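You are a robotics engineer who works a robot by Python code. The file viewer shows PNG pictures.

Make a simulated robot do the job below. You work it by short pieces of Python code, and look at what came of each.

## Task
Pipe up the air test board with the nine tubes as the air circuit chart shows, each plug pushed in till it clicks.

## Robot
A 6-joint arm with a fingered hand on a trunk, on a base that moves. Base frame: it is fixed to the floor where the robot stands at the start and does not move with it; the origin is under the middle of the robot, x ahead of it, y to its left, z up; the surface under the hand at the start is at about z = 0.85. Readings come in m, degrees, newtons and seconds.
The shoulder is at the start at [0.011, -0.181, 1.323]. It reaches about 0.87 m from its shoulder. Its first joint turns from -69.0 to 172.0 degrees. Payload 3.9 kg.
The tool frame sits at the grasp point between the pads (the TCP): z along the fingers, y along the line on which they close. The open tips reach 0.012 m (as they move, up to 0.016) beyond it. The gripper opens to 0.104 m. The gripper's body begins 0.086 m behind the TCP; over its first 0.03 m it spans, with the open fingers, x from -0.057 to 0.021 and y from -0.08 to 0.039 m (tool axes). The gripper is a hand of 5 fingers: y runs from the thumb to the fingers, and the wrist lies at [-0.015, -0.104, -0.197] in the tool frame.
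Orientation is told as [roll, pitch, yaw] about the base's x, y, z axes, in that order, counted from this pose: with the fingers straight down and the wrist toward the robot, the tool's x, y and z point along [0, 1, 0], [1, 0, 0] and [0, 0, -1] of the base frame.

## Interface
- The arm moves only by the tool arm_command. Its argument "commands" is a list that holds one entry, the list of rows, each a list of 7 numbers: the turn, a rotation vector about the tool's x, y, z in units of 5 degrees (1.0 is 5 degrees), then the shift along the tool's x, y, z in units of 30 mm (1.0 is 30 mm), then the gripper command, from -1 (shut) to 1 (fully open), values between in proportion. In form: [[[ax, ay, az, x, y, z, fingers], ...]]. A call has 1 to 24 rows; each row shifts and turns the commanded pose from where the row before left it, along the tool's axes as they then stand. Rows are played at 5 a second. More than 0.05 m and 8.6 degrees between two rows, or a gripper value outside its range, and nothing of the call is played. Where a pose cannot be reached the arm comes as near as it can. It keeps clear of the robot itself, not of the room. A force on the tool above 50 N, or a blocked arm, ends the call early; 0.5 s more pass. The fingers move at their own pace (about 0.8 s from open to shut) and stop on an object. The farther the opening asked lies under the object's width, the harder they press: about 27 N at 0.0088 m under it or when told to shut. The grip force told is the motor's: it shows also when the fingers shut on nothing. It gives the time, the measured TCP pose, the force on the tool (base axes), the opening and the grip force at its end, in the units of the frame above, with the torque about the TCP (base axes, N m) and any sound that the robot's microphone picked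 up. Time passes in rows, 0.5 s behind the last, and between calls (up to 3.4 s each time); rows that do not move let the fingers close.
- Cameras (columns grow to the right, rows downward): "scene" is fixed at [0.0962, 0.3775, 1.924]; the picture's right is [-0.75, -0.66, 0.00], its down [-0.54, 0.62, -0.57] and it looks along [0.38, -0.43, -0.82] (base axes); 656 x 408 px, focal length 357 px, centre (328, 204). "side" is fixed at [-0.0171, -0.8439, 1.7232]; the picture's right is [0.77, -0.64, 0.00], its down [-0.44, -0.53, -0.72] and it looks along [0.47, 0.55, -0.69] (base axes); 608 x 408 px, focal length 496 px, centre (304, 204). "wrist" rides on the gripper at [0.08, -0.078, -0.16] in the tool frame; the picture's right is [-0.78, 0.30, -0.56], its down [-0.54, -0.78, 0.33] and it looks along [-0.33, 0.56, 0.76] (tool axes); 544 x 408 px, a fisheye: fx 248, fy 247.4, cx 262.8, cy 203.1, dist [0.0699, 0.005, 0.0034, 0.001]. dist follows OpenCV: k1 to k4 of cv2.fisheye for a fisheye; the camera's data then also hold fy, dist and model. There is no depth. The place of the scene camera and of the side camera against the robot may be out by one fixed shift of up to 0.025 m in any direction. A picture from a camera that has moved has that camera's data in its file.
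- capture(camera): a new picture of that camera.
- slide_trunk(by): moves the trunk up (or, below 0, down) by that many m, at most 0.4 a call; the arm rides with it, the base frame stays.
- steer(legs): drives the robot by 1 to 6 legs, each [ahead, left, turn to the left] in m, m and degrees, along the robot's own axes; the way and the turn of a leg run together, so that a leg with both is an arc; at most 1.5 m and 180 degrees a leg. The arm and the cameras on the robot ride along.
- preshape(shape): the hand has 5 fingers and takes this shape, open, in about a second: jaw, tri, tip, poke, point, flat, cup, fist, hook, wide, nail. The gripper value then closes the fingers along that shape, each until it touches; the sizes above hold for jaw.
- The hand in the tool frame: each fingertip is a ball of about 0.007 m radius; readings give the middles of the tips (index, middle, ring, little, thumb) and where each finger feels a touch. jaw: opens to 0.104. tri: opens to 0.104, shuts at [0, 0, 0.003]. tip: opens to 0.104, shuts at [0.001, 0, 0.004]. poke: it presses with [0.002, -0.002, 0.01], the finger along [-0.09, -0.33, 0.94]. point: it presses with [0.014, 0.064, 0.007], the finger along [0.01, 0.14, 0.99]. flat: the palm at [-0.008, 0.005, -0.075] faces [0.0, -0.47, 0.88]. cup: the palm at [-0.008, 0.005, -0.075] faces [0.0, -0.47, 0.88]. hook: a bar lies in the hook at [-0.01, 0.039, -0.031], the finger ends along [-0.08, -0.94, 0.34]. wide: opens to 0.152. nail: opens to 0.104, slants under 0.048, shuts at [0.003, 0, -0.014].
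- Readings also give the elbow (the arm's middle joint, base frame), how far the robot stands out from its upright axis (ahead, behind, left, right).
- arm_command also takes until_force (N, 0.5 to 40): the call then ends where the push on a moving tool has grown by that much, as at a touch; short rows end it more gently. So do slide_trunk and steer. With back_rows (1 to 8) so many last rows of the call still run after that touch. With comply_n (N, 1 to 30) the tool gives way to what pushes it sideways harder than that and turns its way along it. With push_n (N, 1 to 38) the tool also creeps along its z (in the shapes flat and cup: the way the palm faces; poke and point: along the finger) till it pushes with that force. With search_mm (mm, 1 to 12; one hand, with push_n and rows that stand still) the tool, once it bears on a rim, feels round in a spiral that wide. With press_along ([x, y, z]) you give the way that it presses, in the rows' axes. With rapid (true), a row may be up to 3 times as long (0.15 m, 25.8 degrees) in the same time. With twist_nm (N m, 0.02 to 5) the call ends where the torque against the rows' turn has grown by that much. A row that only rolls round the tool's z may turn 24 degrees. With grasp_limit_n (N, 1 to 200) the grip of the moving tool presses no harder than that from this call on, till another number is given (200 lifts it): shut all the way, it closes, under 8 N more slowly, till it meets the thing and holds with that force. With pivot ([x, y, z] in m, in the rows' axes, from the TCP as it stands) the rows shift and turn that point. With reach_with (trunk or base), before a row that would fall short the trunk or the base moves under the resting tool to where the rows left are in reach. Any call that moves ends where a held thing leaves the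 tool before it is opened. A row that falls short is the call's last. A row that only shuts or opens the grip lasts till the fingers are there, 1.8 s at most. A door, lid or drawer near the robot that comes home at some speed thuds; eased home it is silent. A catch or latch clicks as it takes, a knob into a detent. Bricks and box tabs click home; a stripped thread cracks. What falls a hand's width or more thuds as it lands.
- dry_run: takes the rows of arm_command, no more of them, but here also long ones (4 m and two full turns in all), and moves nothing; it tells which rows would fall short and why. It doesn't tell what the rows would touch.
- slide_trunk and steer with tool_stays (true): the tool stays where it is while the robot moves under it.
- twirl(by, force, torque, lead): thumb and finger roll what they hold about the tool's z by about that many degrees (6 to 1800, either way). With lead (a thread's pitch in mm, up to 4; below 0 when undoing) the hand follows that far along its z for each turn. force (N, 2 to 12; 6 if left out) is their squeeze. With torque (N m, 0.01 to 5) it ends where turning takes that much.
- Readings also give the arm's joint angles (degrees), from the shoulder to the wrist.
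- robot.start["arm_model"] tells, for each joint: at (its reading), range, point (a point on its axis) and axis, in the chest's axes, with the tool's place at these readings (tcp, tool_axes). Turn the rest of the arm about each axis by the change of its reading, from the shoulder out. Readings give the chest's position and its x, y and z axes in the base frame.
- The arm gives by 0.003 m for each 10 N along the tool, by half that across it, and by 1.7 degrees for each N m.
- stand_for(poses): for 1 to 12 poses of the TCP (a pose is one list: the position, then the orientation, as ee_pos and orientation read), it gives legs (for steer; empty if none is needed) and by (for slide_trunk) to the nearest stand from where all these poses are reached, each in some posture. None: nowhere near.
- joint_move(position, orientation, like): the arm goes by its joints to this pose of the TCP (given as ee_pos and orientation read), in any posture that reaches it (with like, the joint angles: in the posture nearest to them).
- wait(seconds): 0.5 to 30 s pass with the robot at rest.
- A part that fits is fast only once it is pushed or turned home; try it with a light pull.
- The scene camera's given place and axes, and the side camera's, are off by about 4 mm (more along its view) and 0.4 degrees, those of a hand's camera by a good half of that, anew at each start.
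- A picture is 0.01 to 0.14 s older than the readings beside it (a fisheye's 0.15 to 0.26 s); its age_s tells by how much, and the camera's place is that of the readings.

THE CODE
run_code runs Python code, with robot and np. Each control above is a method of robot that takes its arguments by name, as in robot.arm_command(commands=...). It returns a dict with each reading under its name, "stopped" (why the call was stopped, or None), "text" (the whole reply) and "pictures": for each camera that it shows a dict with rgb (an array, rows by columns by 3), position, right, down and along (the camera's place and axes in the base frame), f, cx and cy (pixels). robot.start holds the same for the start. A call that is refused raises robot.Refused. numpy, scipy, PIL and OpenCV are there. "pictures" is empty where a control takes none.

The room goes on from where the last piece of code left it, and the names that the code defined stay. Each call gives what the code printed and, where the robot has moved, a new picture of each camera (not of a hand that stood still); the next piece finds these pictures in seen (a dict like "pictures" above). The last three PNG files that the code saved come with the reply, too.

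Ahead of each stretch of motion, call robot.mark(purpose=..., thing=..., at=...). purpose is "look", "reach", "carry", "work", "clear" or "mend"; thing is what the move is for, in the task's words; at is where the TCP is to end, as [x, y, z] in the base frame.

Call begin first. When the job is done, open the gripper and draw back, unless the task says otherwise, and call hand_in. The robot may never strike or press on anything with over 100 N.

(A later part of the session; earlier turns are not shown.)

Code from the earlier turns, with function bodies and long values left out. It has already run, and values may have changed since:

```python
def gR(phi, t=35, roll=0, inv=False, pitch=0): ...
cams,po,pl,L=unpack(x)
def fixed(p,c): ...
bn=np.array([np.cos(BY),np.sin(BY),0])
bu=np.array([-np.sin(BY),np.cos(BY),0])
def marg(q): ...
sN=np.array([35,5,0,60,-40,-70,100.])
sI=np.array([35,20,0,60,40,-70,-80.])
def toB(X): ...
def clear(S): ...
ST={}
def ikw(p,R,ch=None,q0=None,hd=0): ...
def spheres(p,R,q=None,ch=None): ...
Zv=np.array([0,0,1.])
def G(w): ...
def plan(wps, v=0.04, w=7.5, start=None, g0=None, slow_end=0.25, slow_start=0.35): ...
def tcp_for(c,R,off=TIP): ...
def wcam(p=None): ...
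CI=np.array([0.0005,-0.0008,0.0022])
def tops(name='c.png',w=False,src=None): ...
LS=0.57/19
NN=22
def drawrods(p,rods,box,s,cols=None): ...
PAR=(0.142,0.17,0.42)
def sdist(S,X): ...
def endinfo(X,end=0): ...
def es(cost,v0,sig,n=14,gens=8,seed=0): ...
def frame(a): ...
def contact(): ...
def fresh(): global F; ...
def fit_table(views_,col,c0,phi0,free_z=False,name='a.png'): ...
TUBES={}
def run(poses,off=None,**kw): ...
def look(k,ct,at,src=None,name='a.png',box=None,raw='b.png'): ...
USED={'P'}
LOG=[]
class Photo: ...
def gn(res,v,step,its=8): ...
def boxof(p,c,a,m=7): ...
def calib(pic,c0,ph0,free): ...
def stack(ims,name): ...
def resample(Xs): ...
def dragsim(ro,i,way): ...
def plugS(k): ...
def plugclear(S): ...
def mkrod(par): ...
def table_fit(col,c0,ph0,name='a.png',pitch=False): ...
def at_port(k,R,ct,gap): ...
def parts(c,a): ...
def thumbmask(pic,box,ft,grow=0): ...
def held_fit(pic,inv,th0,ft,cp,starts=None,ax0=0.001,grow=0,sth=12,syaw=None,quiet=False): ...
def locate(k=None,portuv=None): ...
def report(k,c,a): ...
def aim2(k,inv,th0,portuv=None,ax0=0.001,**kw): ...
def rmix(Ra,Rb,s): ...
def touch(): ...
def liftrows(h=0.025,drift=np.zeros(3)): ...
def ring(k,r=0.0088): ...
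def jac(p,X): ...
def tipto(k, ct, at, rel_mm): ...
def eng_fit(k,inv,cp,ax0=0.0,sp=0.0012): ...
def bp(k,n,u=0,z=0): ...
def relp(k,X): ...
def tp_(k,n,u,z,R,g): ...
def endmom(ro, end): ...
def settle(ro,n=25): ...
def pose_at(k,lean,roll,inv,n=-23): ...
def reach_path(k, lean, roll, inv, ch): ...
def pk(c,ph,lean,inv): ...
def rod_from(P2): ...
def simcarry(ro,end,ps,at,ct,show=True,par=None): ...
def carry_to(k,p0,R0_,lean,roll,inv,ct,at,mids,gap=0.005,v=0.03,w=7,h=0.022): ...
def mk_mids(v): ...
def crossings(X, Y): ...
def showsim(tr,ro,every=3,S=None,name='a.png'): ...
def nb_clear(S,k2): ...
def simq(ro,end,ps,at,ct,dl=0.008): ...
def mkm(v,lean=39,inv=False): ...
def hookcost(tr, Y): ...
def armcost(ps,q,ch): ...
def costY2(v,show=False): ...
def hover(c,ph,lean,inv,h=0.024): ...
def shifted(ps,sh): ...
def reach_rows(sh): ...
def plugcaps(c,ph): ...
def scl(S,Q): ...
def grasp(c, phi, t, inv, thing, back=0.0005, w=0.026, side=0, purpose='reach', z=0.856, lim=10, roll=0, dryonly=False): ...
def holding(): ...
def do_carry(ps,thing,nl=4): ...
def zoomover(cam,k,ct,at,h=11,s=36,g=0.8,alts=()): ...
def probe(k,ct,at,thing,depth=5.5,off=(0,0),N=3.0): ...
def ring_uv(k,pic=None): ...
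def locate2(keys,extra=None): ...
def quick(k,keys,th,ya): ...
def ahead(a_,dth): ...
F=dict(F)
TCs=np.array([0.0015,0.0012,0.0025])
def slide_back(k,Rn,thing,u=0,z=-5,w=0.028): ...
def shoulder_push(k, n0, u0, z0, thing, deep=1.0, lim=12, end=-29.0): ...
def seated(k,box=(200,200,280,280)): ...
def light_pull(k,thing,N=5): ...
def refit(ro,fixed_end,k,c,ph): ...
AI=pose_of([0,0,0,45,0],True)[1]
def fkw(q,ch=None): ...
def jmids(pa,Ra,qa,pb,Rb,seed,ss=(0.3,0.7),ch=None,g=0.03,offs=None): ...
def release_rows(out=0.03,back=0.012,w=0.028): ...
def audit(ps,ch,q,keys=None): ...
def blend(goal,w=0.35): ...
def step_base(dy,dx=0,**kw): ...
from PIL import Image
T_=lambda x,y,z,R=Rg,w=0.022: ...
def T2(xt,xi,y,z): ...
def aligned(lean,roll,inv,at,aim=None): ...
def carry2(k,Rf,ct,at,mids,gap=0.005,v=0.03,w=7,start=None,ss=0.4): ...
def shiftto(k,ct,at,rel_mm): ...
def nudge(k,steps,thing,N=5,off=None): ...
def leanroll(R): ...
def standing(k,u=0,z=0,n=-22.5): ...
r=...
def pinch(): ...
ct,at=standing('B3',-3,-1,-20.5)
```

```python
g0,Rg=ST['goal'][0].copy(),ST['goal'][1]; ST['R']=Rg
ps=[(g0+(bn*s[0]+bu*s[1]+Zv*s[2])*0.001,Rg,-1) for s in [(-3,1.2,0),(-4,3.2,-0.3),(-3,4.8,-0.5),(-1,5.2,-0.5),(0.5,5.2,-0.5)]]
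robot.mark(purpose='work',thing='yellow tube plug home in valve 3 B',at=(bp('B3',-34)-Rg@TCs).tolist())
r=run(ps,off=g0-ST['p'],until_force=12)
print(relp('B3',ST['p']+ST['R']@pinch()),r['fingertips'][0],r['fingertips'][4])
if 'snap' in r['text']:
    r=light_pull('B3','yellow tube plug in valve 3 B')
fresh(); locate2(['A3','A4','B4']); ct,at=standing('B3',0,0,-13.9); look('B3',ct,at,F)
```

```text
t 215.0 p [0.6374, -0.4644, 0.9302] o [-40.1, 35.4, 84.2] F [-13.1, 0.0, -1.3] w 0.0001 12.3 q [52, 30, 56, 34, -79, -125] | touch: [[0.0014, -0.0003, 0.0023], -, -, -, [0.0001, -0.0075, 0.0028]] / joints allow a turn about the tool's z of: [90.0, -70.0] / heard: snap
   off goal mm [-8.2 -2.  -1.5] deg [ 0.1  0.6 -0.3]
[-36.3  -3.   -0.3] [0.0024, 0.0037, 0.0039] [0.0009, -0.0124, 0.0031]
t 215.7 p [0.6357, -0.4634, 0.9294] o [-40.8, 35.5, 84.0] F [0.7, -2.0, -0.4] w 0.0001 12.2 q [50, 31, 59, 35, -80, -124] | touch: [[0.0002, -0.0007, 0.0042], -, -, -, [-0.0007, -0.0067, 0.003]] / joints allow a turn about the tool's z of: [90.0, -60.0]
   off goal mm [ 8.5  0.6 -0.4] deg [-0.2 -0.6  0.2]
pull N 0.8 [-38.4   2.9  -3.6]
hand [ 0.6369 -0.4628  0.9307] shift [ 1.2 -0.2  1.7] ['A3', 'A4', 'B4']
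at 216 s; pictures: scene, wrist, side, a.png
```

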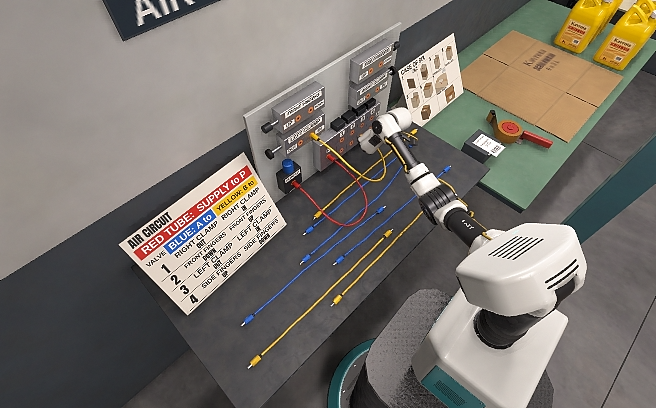

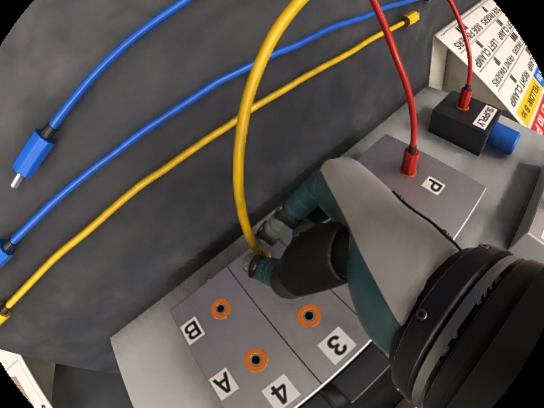

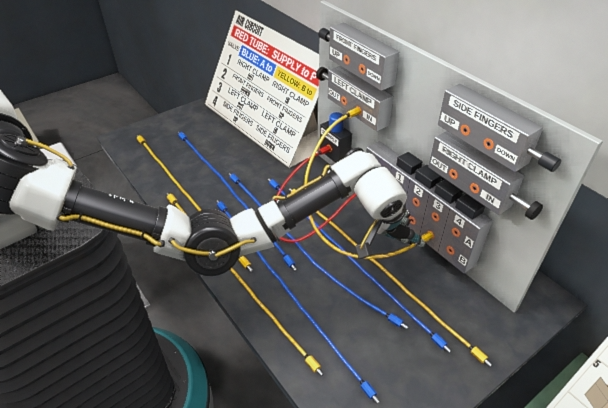

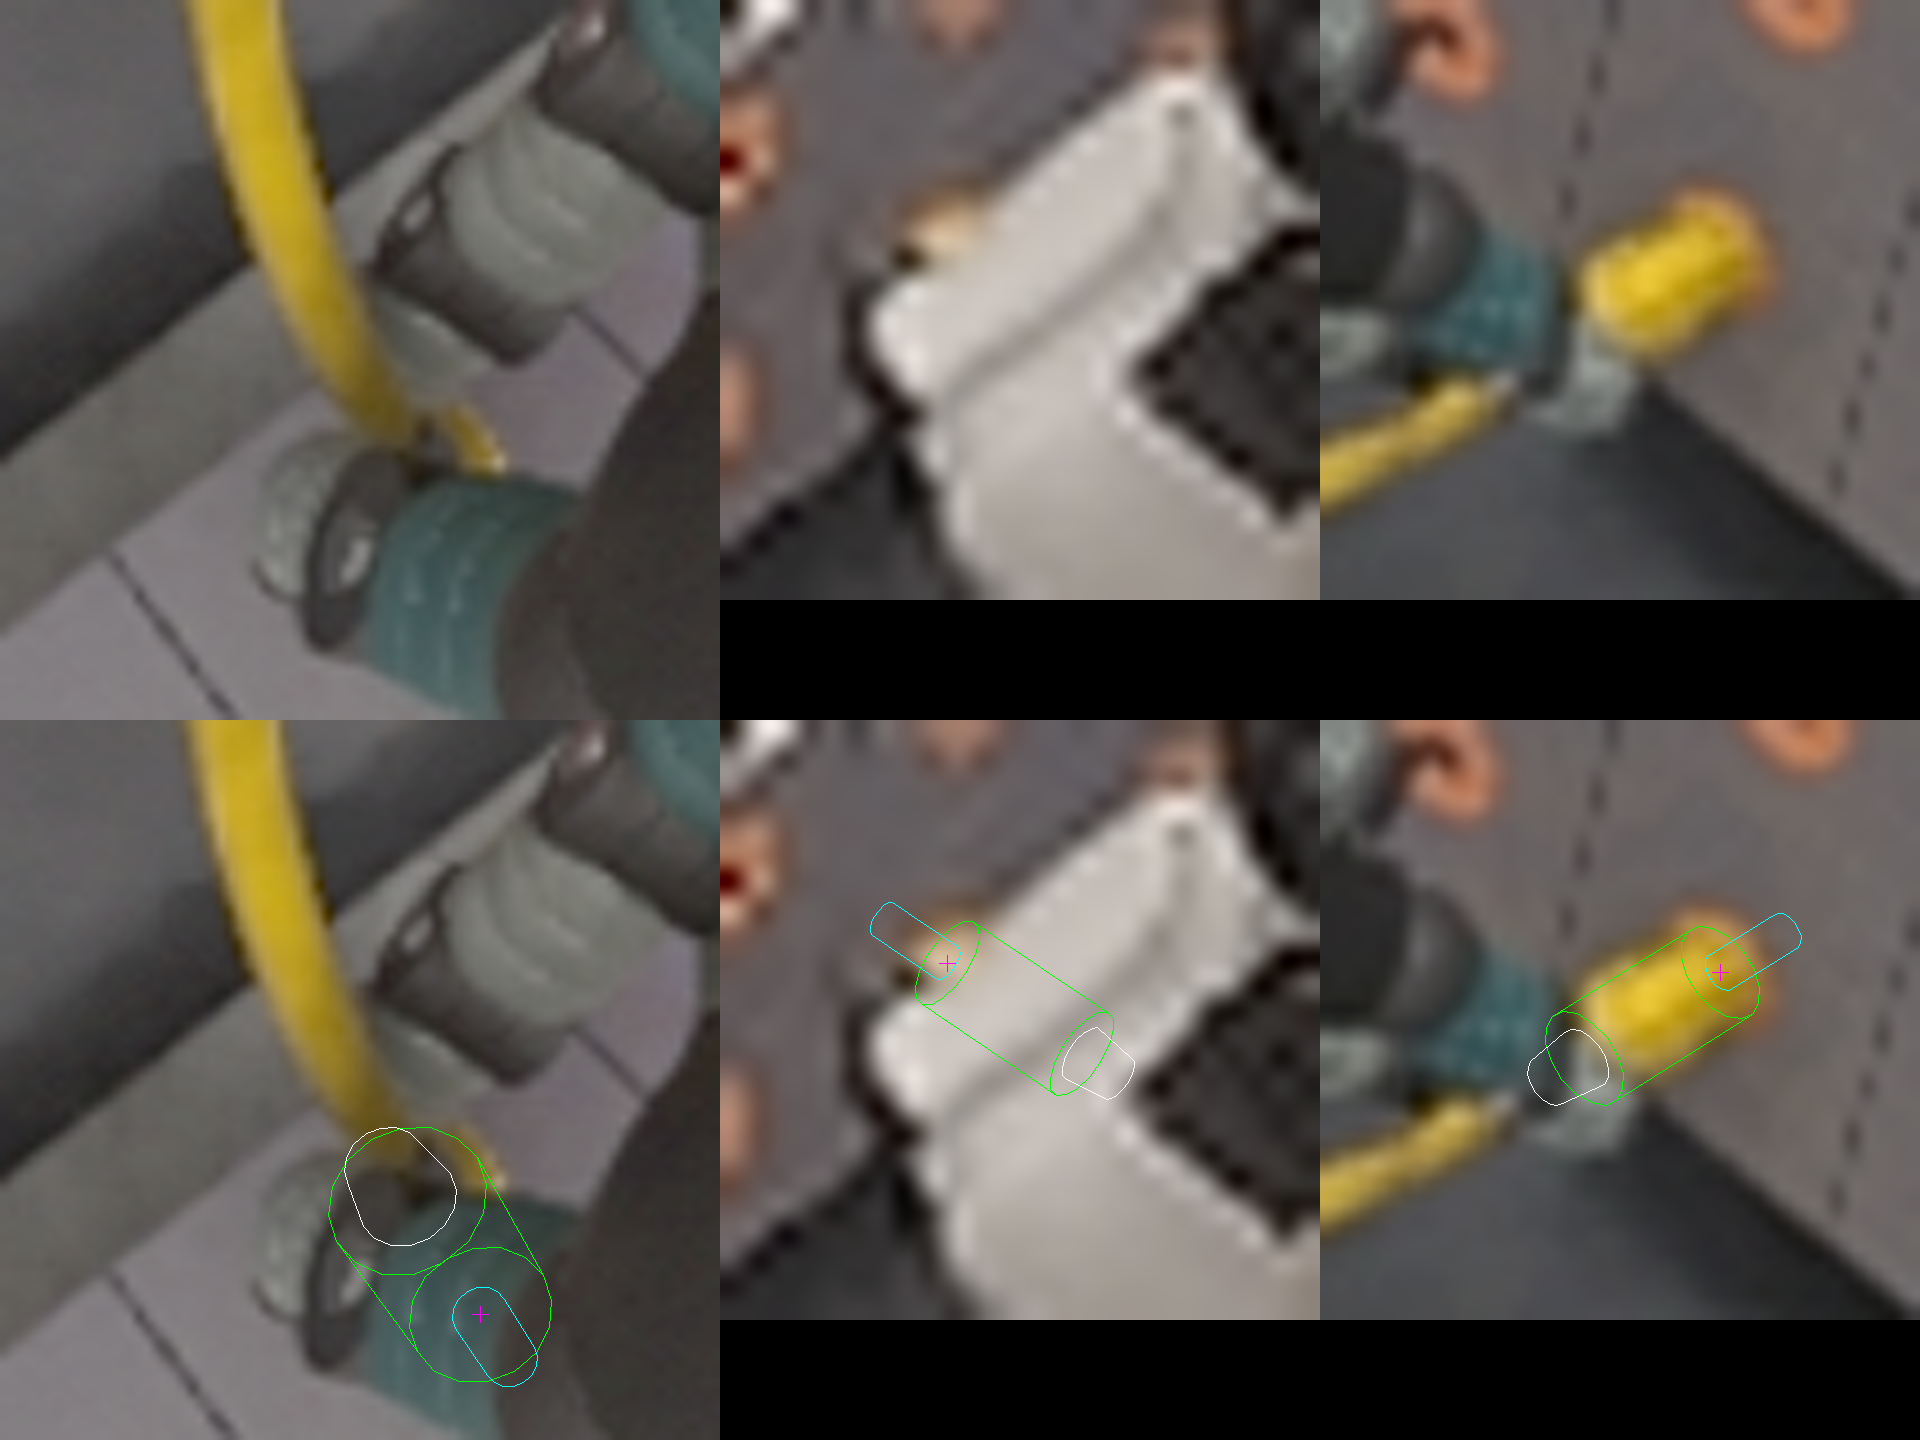

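```python
USED.add('B3')
ro=TUBES['Y2'].copy(); ro.fix={}; ro.hold(0,bp('LI',-13.9),bn); ro.hold(1,bp('B3',-13.9),bn); settle(ro,30); TUBES['Y2']=ro
print(TUBES.keys(), NN, LS)
ims=[drawrods(fixed(F['scene'],'scene'),[TUBES[k].X for k in TUBES],(230,110,450,380),4),drawrods(fixed(F['side'],'side'),[TUBES[k].X for k in TUBES],(130,100,500,370),4)]
Image.fromarray(ims[0]).save('a.png'); Image.fromarray(ims[1]).save('b.png')
tops('c.png',src=F)
print(TUBES['Y2'].X[::3].round(3))
```

```text
dict_keys(['R', 'Y1', 'B1', 'Y2', 'B2', 'B3', 'B4', 'Y3', 'Y4']) 22 0.03
[[ 0.707 -0.216  1.11 ]
 [ 0.618 -0.212  1.101]
 [ 0.548 -0.223  1.046]
 [ 0.504 -0.26   0.978]
 [ 0.494 -0.33   0.925]
 [ 0.53  -0.409  0.911]
 [ 0.602 -0.459  0.925]
 [ 0.69  -0.471  0.93 ]]
at 216 s; pictures: a.png, b.png, c.png
```

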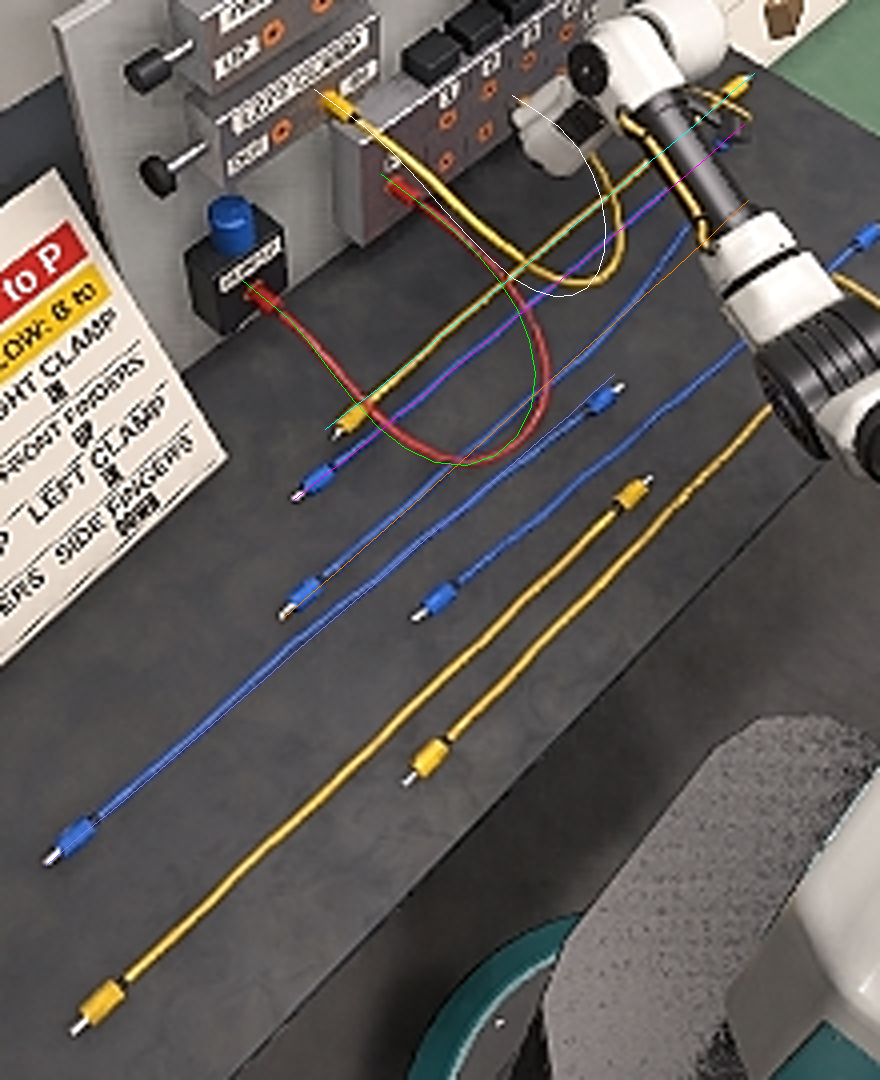

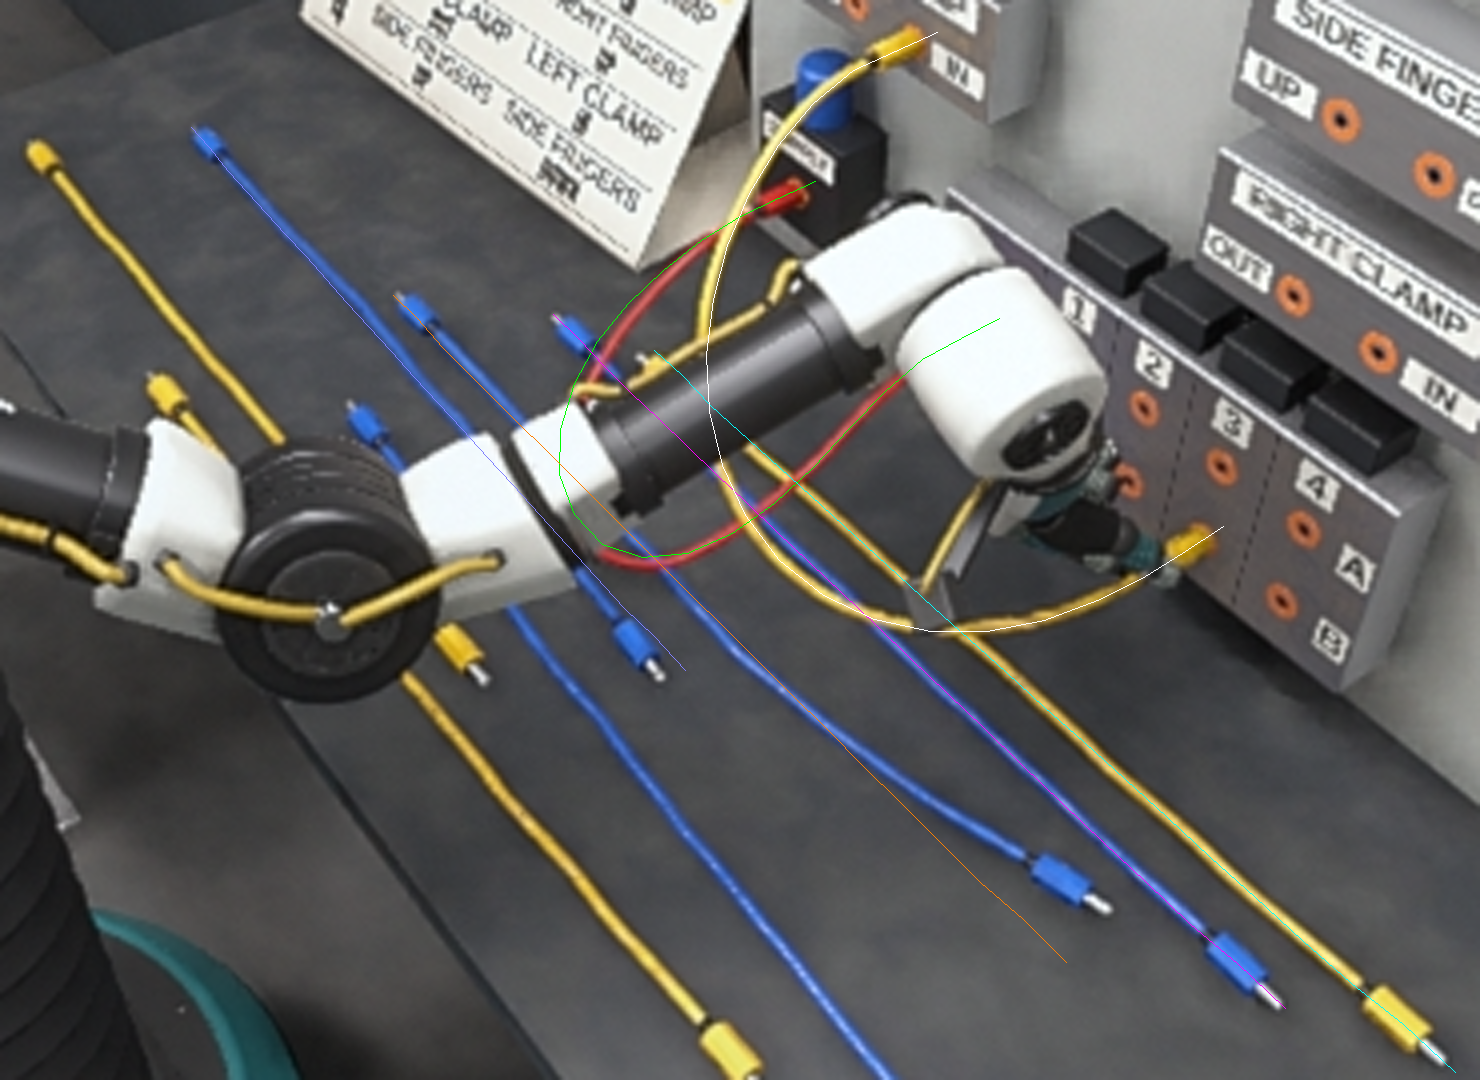

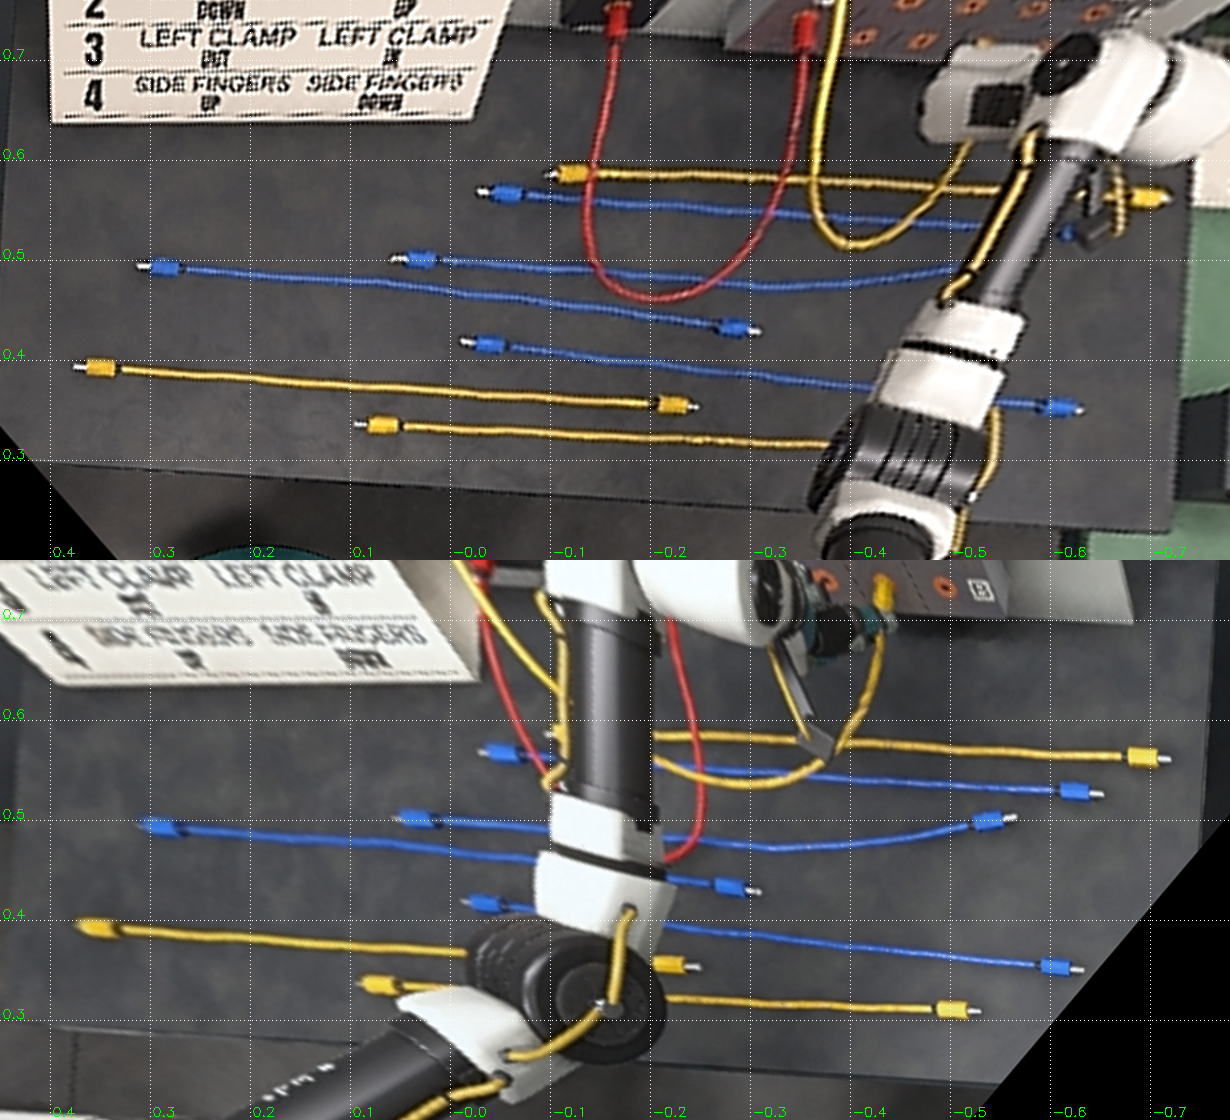

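```python
cB,phB=fit_table([fixed(F['side'],'side'),wcam(F['wrist'])],'b',(0.500,-0.537),-80,name='c.png')
TUBES['B2']=settle(rod_from([(0.501,0.033),(0.492,-0.1),(0.483,-0.2),(0.473,-0.31),(0.481,-0.43),tuple(cB[:2])]),3)
def leave(pull=0.004,out=0.03,back=0.012):
    rel_,off=release_rows(out,back); pA,RA=ST['p'].copy(),ST['R'].copy()
    pre=[(pA-bn*pull*s,RA,-1) for s in (0.5,1)] if pull else []
    return pre+[(p-bn*pull*(1 if i==0 else 0.7),R,g) for i,(p,R,g) in enumerate(rel_)],off
rel_,off=leave()
for lean in (45,38,32):
    pH,RH=hover(cB,phB,lean,True)
    ps=rel_+plan([(np.array([0.575,-0.49,0.97]),gR(-22,42,-28,True),G(0.028)),(np.array([0.515,-0.53,0.935]),gR(-62,lean,-8,True),G(0.028)),(pH+Zv*0.015,RH,G(0.028)),(pH,RH,G(0.028))],start=rel_[-1][:2],g0=G(0.028),slow_start=0.6)
    audit(ps,ST['ch'],ST['q'])
    R_=gR(phB,lean,0,True); audit([(tcp_for(np.r_[cB[:2],0.856],R_),R_,-1)]*2,ST['ch'],ikw(pH,RH,None,sI)[0])
```

```text
plug [ 0.4969 -0.5358  0.8588] heading -79.2 [-3.1  1.2  0.8]
rows 18 err 0.0000 margin 30 maxdq 11 board 0.024 table 0.034 plugs 0.016 j2 31 j4 58 end [6, 45, 89, 10, -48, -14] {'Y2': (15, 1)}
rows 2 err 0.0000 margin 59 maxdq 0 board 0.141 table 0.007 plugs 0.107 j2 42 j4 85 end [7, 42, 85, 7, -45, -15] {'B1': (11, 0), 'B2': (12, 0)}
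rows 19 err 0.0000 margin 30 maxdq 10 board 0.024 table 0.035 plugs 0.016 j2 31 j4 58 end [8, 49, 89, 21, -51, -16] {'Y2': (15, 1)}
rows 2 err 0.0000 margin 59 maxdq 0 board 0.139 table 0.009 plugs 0.107 j2 45 j4 85 end [8, 45, 85, 19, -48, -17] {'B1': (12, 0), 'B2': (13, 0)}
rows 19 err 0.0000 margin 30 maxdq 10 board 0.024 table 0.036 plugs 0.016 j2 31 j4 58 end [9, 51, 88, 30, -52, -17] {'Y2': (15, 1)}
rows 2 err 0.0000 margin 60 maxdq 0 board 0.138 table 0.010 plugs 0.107 j2 48 j4 84 end [10, 48, 84, 28, -50, -19] {'B1': (12, 0), 'B2': (13, 0)}
at 216 s; pictures: c.png
```

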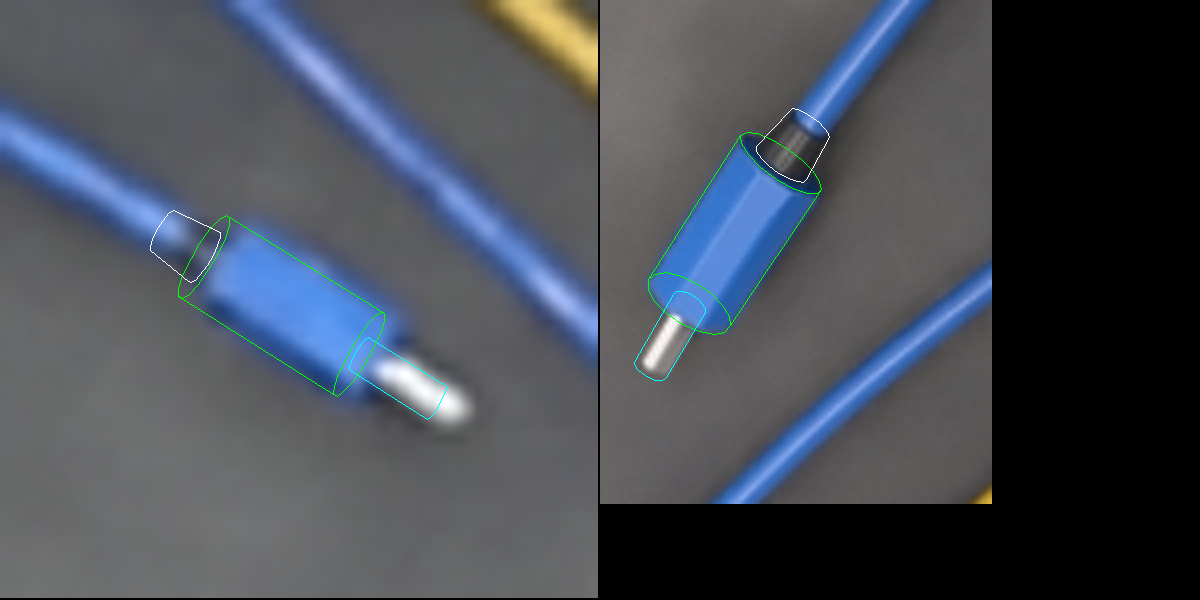

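```python
def trycarry(tube,end,k,c,ph,lean,roll,inv,mids,ch=None,show=False,others=()):
    ct_,at_=(np.array([0.0005,-0.001,0.003]),np.array([(-1 if inv else 1)*np.cos(np.radians(lean)),0,np.sin(np.radians(lean))]))
    p0,R0_=pk(c,ph,lean,inv); ps=carry_to(k,p0,R0_,lean,roll,inv,ct_,at_,mkm(mids,lean,inv))
    ch=ST['ch'] if ch is None else ch
    q=audit(ps,ch,ikw(p0,R0_,ch,sI if inv else sN)[0],keys=[t for t in TUBES if t!=tube])
    ro,tr,Ms=simq(TUBES[tube],end,ps,at_,ct_); print('  pivot',Ms[::2,0].round(0).astype(int).tolist(),int(Ms[-1,0]),'other',Ms[::2,1].round(0).astype(int).tolist(),int(Ms[-1,1]),'far end',endinfo(ro.X,1-end).round(3))
    for o in others: print('  cross',o,crossings(ro.X,TUBES[o].X),'hook',hookcost(tr,TUBES[o].X))
    if show: showsim(tr,ro,S=spheres(*ps[-1][:2],q,ch))
    return ps,ro,tr
for roll in (-25,-40,-55):
    ps_,ro_,tr_=trycarry('B2',1,'A3',cB,phB,45,roll,True,[(0.495,-0.535,0.93,-62,roll*0.3),(0.57,-0.49,0.99,-18,roll*0.9)],show=roll==-40,others=('R','Y2'))
```

```text
rows 18 err 0.0000 margin 31 maxdq 10 board 0.026 table 0.011 plugs 0.045 j2 37 j4 55 end [56, 37, 55, 51, -84, -128] {'B1': (13, 0)}
  pivot [8, 13, 17, 21, 22, 22, 21, 21, 20] 19 other [-4, -4, -10, -19, -27, -33, -38, -42, -41] -41 far end [ 0.497 -0.005  0.858 84.489]
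  cross R [(0.49, -0.14, -11), (0.49, -0.26, -9)] hook 202
  cross Y2 [(0.49, -0.29, -75), (0.54, -0.42, 35), (0.54, -0.42, 35), (0.55, -0.43, 40)] hook 0
rows 18 err 0.0000 margin 31 maxdq 9 board 0.025 table 0.011 plugs 0.039 j2 33 j4 65 end [51, 33, 65, 36, -83, -128] {'B1': (13, 0)}
  pivot [8, 13, 17, 19, 18, 16, 13, 10, 8] 8 other [-4, -4, -10, -20, -28, -35, -41, -45, -45] -44 far end [ 0.497 -0.005  0.858 84.444]
  cross R [(0.49, -0.14, -10), (0.49, -0.26, -9)] hook 202
  cross Y2 [(0.49, -0.29, -75), (0.54, -0.42, 34), (0.54, -0.42, 35), (0.55, -0.43, 40)] hook 0
rows 19 err 0.0000 margin 30 maxdq 9 board 0.025 table 0.011 plugs 0.033 j2 28 j4 70 end [47, 28, 70, 19, -81, -131] {'B1': (13, 0)}
  pivot [8, 13, 17, 17, 15, 11, 7, 1, -2, -4] -3 other [-4, -4, -10, -20, -28, -35, -41, -45, -46, -45] -45 far end [ 0.497 -0.005  0.858 84.389]
  cross R [(0.49, -0.14, -10), (0.49, -0.26, -9)] hook 202
  cross Y2 [(0.49, -0.29, -75), (0.54, -0.42, 34), (0.55, -0.43, 36), (0.55, -0.43, 40)] hook 0
at 216 s; pictures: a.png
```

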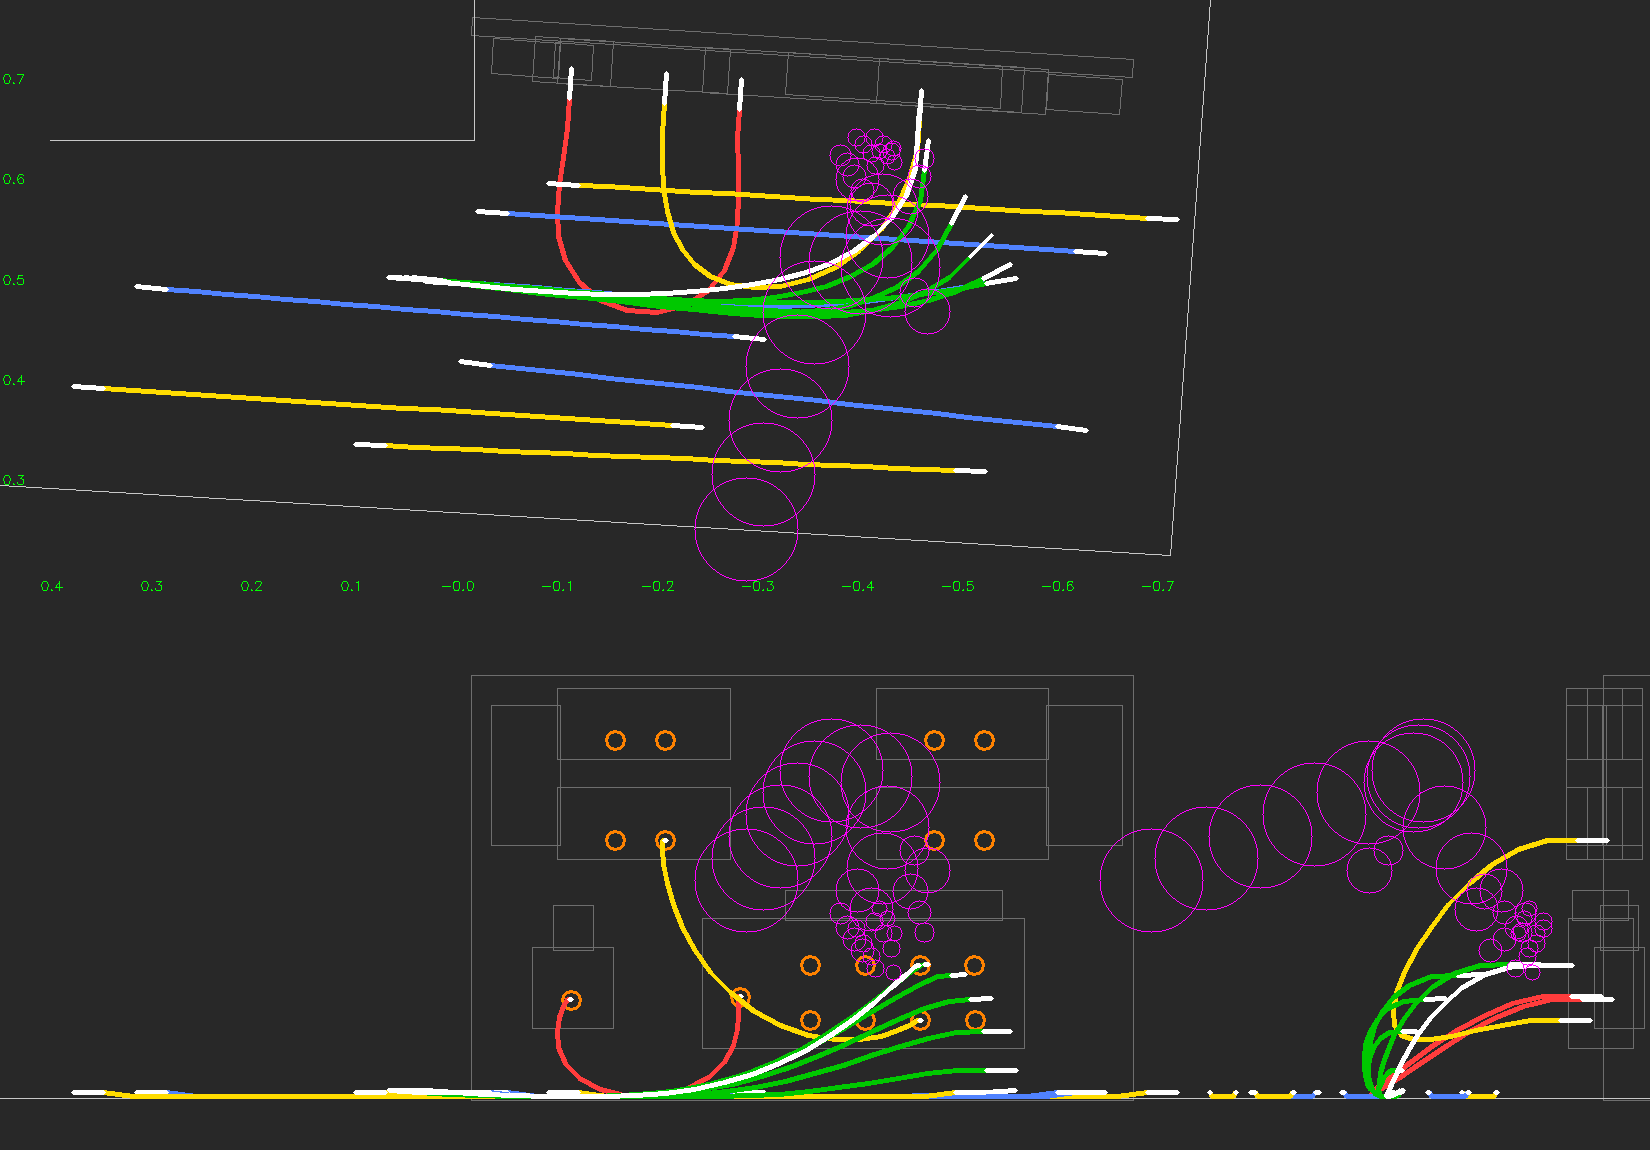

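```python
roll=-45
for mids in ([(0.49,-0.585,0.93,-62,roll*0.3),(0.57,-0.56,0.99,-18,roll*0.9)],
             [(0.42,-0.57,0.92,-62,roll*0.3),(0.52,-0.53,0.99,-12,roll*0.9)],
             [(0.40,-0.60,0.92,-62,roll*0.3),(0.52,-0.58,0.99,-10,roll*0.9)],
             [(0.40,-0.52,0.92,-55,roll*0.3),(0.50,-0.46,0.99,0,roll*0.9)]):
    ps_,ro_,tr_=trycarry('B2',1,'A3',cB,phB,45,roll,True,mids,show=mids[0][:2]==(0.42,-0.57),others=('R','Y2'))
print(PAR)
```

```text
rows 20 err 0.0000 margin 31 maxdq 10 board 0.025 table 0.011 plugs 0.037 j2 31 j4 67 end [50, 31, 67, 30, -83, -129] {'B1': (13, 0)}
  pivot [8, 13, 17, 18, 18, 15, 12, 10, 16, 20] 19 other [-4, -4, -10, -20, -27, -34, -39, -42, -28, -20] -21 far end [ 0.493 -0.055  0.858 81.103]
  cross R [(0.48, -0.16, -4), (0.47, -0.21, -1)] hook 200
  cross Y2 [] hook 0
rows 21 err 0.1284 margin 0 maxdq 46 board 0.025 table 0.011 plugs 0.037 j2 43 j4 58 end [-61, 147, 58, 164, -25, -153] {'B1': (13, 0)}
  pivot [8, 13, 16, 17, 15, 13, 10, 8, 10, 14, 13] 13 other [-4, -4, -12, -24, -32, -38, -43, -45, -40, -31, -32] -31 far end [ 0.493 -0.04   0.858 73.224]
  cross R [] hook 0
  cross Y2 [] hook 0
rows 22 err 0.0955 margin 31 maxdq 44 board 0.025 table 0.011 plugs 0.037 j2 31 j4 67 end [50, 31, 67, 30, -83, -129] {'B1': (13, 0)}
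  pivot [8, 13, 16, 17, 15, 13, 10, 8, 12, 19, 22] 21 other [-4, -4, -12, -24, -32, -38, -42, -45, -36, -21, -16] -17 far end [ 0.485 -0.083  0.858 70.784]
  cross R [] hook 0
  cross Y2 [] hook 0
rows 22 err 0.1837 margin 27 maxdq 41 board 0.025 table 0.011 plugs 0.037 j2 31 j4 67 end [50, 31, 67, 30, -83, -129] {'B1': (13, 0)}
  pivot [8, 13, 16, 16, 15, 13, 11, 8, 5, 5, 5] 5 other [-4, -4, -10, -26, -34, -40, -44, -48, -51, -47, -43] -43 far end [ 0.491 -0.011  0.858 81.573]
  cross R [(0.48, -0.16, -3), (0.48, -0.24, -4)] hook 0
  cross Y2 [(0.5, -0.34, -28), (0.52, -0.39, 9)] hook 0
(0.142, 0.17, 0.42)
at 216 s; pictures: a.png
```

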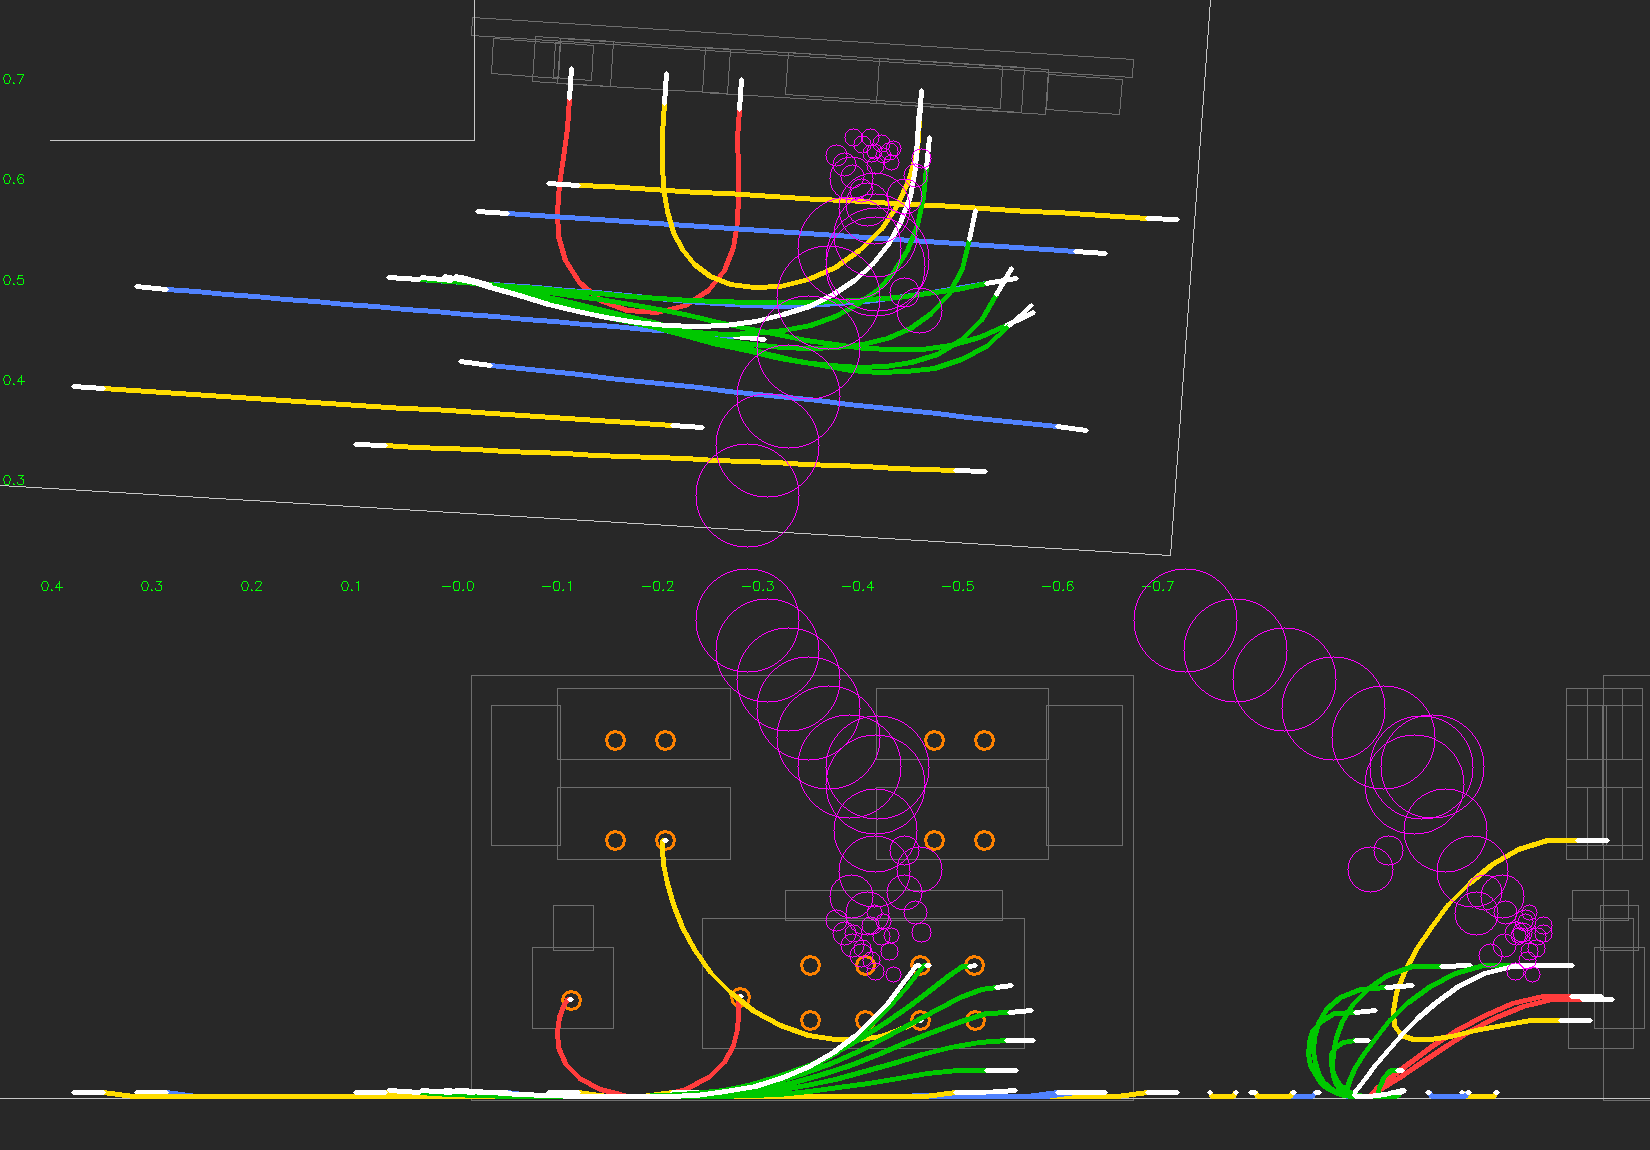

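```python
import time,os
t0=time.time(); simq(TUBES['B2'],1,ps_,AI,CI); print(time.time()-t0, os.cpu_count())
```

```text
0.3194308280944824 2
at 216 s; pictures: none, as the robot has not moved
```

```python
def nominal(lean,inv): return np.array([0.0005,-0.001,0.003]),np.array([(-1 if inv else 1)*np.cos(np.radians(lean)),0,np.sin(np.radians(lean))])
def carrycost(tube,end,k,c,ph,lean,inv,ch,v,avoid=(),wl=6,verbose=False,far=None):
    roll=v[-1]; ct_,at_=nominal(lean,inv); p0,R0_=pk(c,ph,lean,inv)
    ps=carry_to(k,p0,R0_,lean,roll,inv,ct_,at_,mkm(v[:-1],lean,inv))
    q=ikw(p0,R0_,ch,sI if inv else sN)[0]; pen=0
    for p,R,g in ps[4::2]+ps[-1:]:
        q1,e=ikw(p,R,ch,q); S=spheres(p,R,q1,ch); b,t=clear(S)
        if e>0.003: return 50+e*100
        lim2=-3-9*np.clip((q1[0]-10)/20,0,1)
        pen+=(max(0,0.012-b)/0.004)**2+(max(0,0.012-t)/0.004)**2+(max(0,0.008-plugclear(S))/0.004)**2+(max(0,38-q1[3])/6)**2+(max(0,12-marg(q1))/4)**2+(max(0,lim2+4-q1[1])/3)**2+(max(0,np.abs(q1-q).max()-26)/8)**2*(p is not ps[4][0])
        for k_ in TUBES:
            if k_!=tube and len(TUBES[k_].fix)==2: pen+=0.1*(max(0,-sdist(S,TUBES[k_].X))/0.01)**2
        q=q1
    ro,tr,Ms=simq(TUBES[tube],end,ps,at_,ct_,dl=0.012); L=np.hypot(Ms[:,0]/19,Ms[:,1]/30)
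    P_=np.array([p for p,_,_ in ps]); ln=np.linalg.norm(np.diff(P_,axis=0),axis=1).sum()
    hk=0
    for o in avoid:
        h=hookcost(tr,TUBES[o].X); hk+=(0.6+max(0,h-200)/15 if h>=200 else max(0,h-4)/15)
    cst=(np.maximum(0,L-0.9)**2).sum()+3*max(0,L[-1]-0.7)**2+wl*ln+0.04*len(ps)+pen+hk+(far(ro) if far else 0)
    if verbose: print('cost %.2f len %.2f pen %.2f hook %.2f'%(cst,ln,pen,hk),'L',L.round(1).tolist())
    return cst
t0=time.time()
v0=[0.48,-0.60,0.90,-72,-10, 0.55,-0.57,0.975,-30,-40, -48]
f=lambda v:carrycost('B2',1,'A3',cB,phB,45,True,ST['ch'],v,avoid=('R',))
b=es(f,v0,[0.02,0.025,0.015,8,8]*2+[6],n=14,gens=9); print(b[0],b[1].round(3).tolist(),time.time()-t0)
vA3=b[1]; carrycost('B2',1,'A3',cB,phB,45,True,ST['ch'],vA3,avoid=('R',),verbose=True)
ps_,ro_,tr_=trycarry('B2',1,'A3',cB,phB,45,vA3[-1],True,vA3[:-1],show=True,others=('R','Y2'))
```

```text
3.7951465347168636 [0.481, -0.611, 0.878, -75.595, -15.12, 0.545, -0.577, 0.946, -44.574, -59.253, -66.512] 51.41657733917236
cost 3.80 len 0.31 pen 0.00 hook 0.60 L [0.4, 0.5, 0.7, 0.8, 0.8, 0.8, 0.8, 0.8, 0.8, 0.9, 0.9, 0.9, 0.9, 1.0, 1.0, 1.0, 1.0, 1.0, 1.0, 1.0, 1.1]
rows 21 err 0.0000 margin 36 maxdq 11 board 0.025 table 0.011 plugs 0.028 j2 24 j4 63 end [45, 24, 71, 5, -78, -134] {'B1': (13, 0), 'Y2': (19, 17)}
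  pivot [8, 13, 14, 11, 8, 5, 4, 6, 8, 8, 5] 5 other [-4, -4, -9, -16, -21, -26, -27, -27, -27, -28, -31] -31 far end [ 0.496 -0.038  0.858 82.773]
  cross R [(0.48, -0.15, -8), (0.47, -0.23, -5)] hook 200
  cross Y2 [] hook 0
at 216 s; pictures: a.png
```

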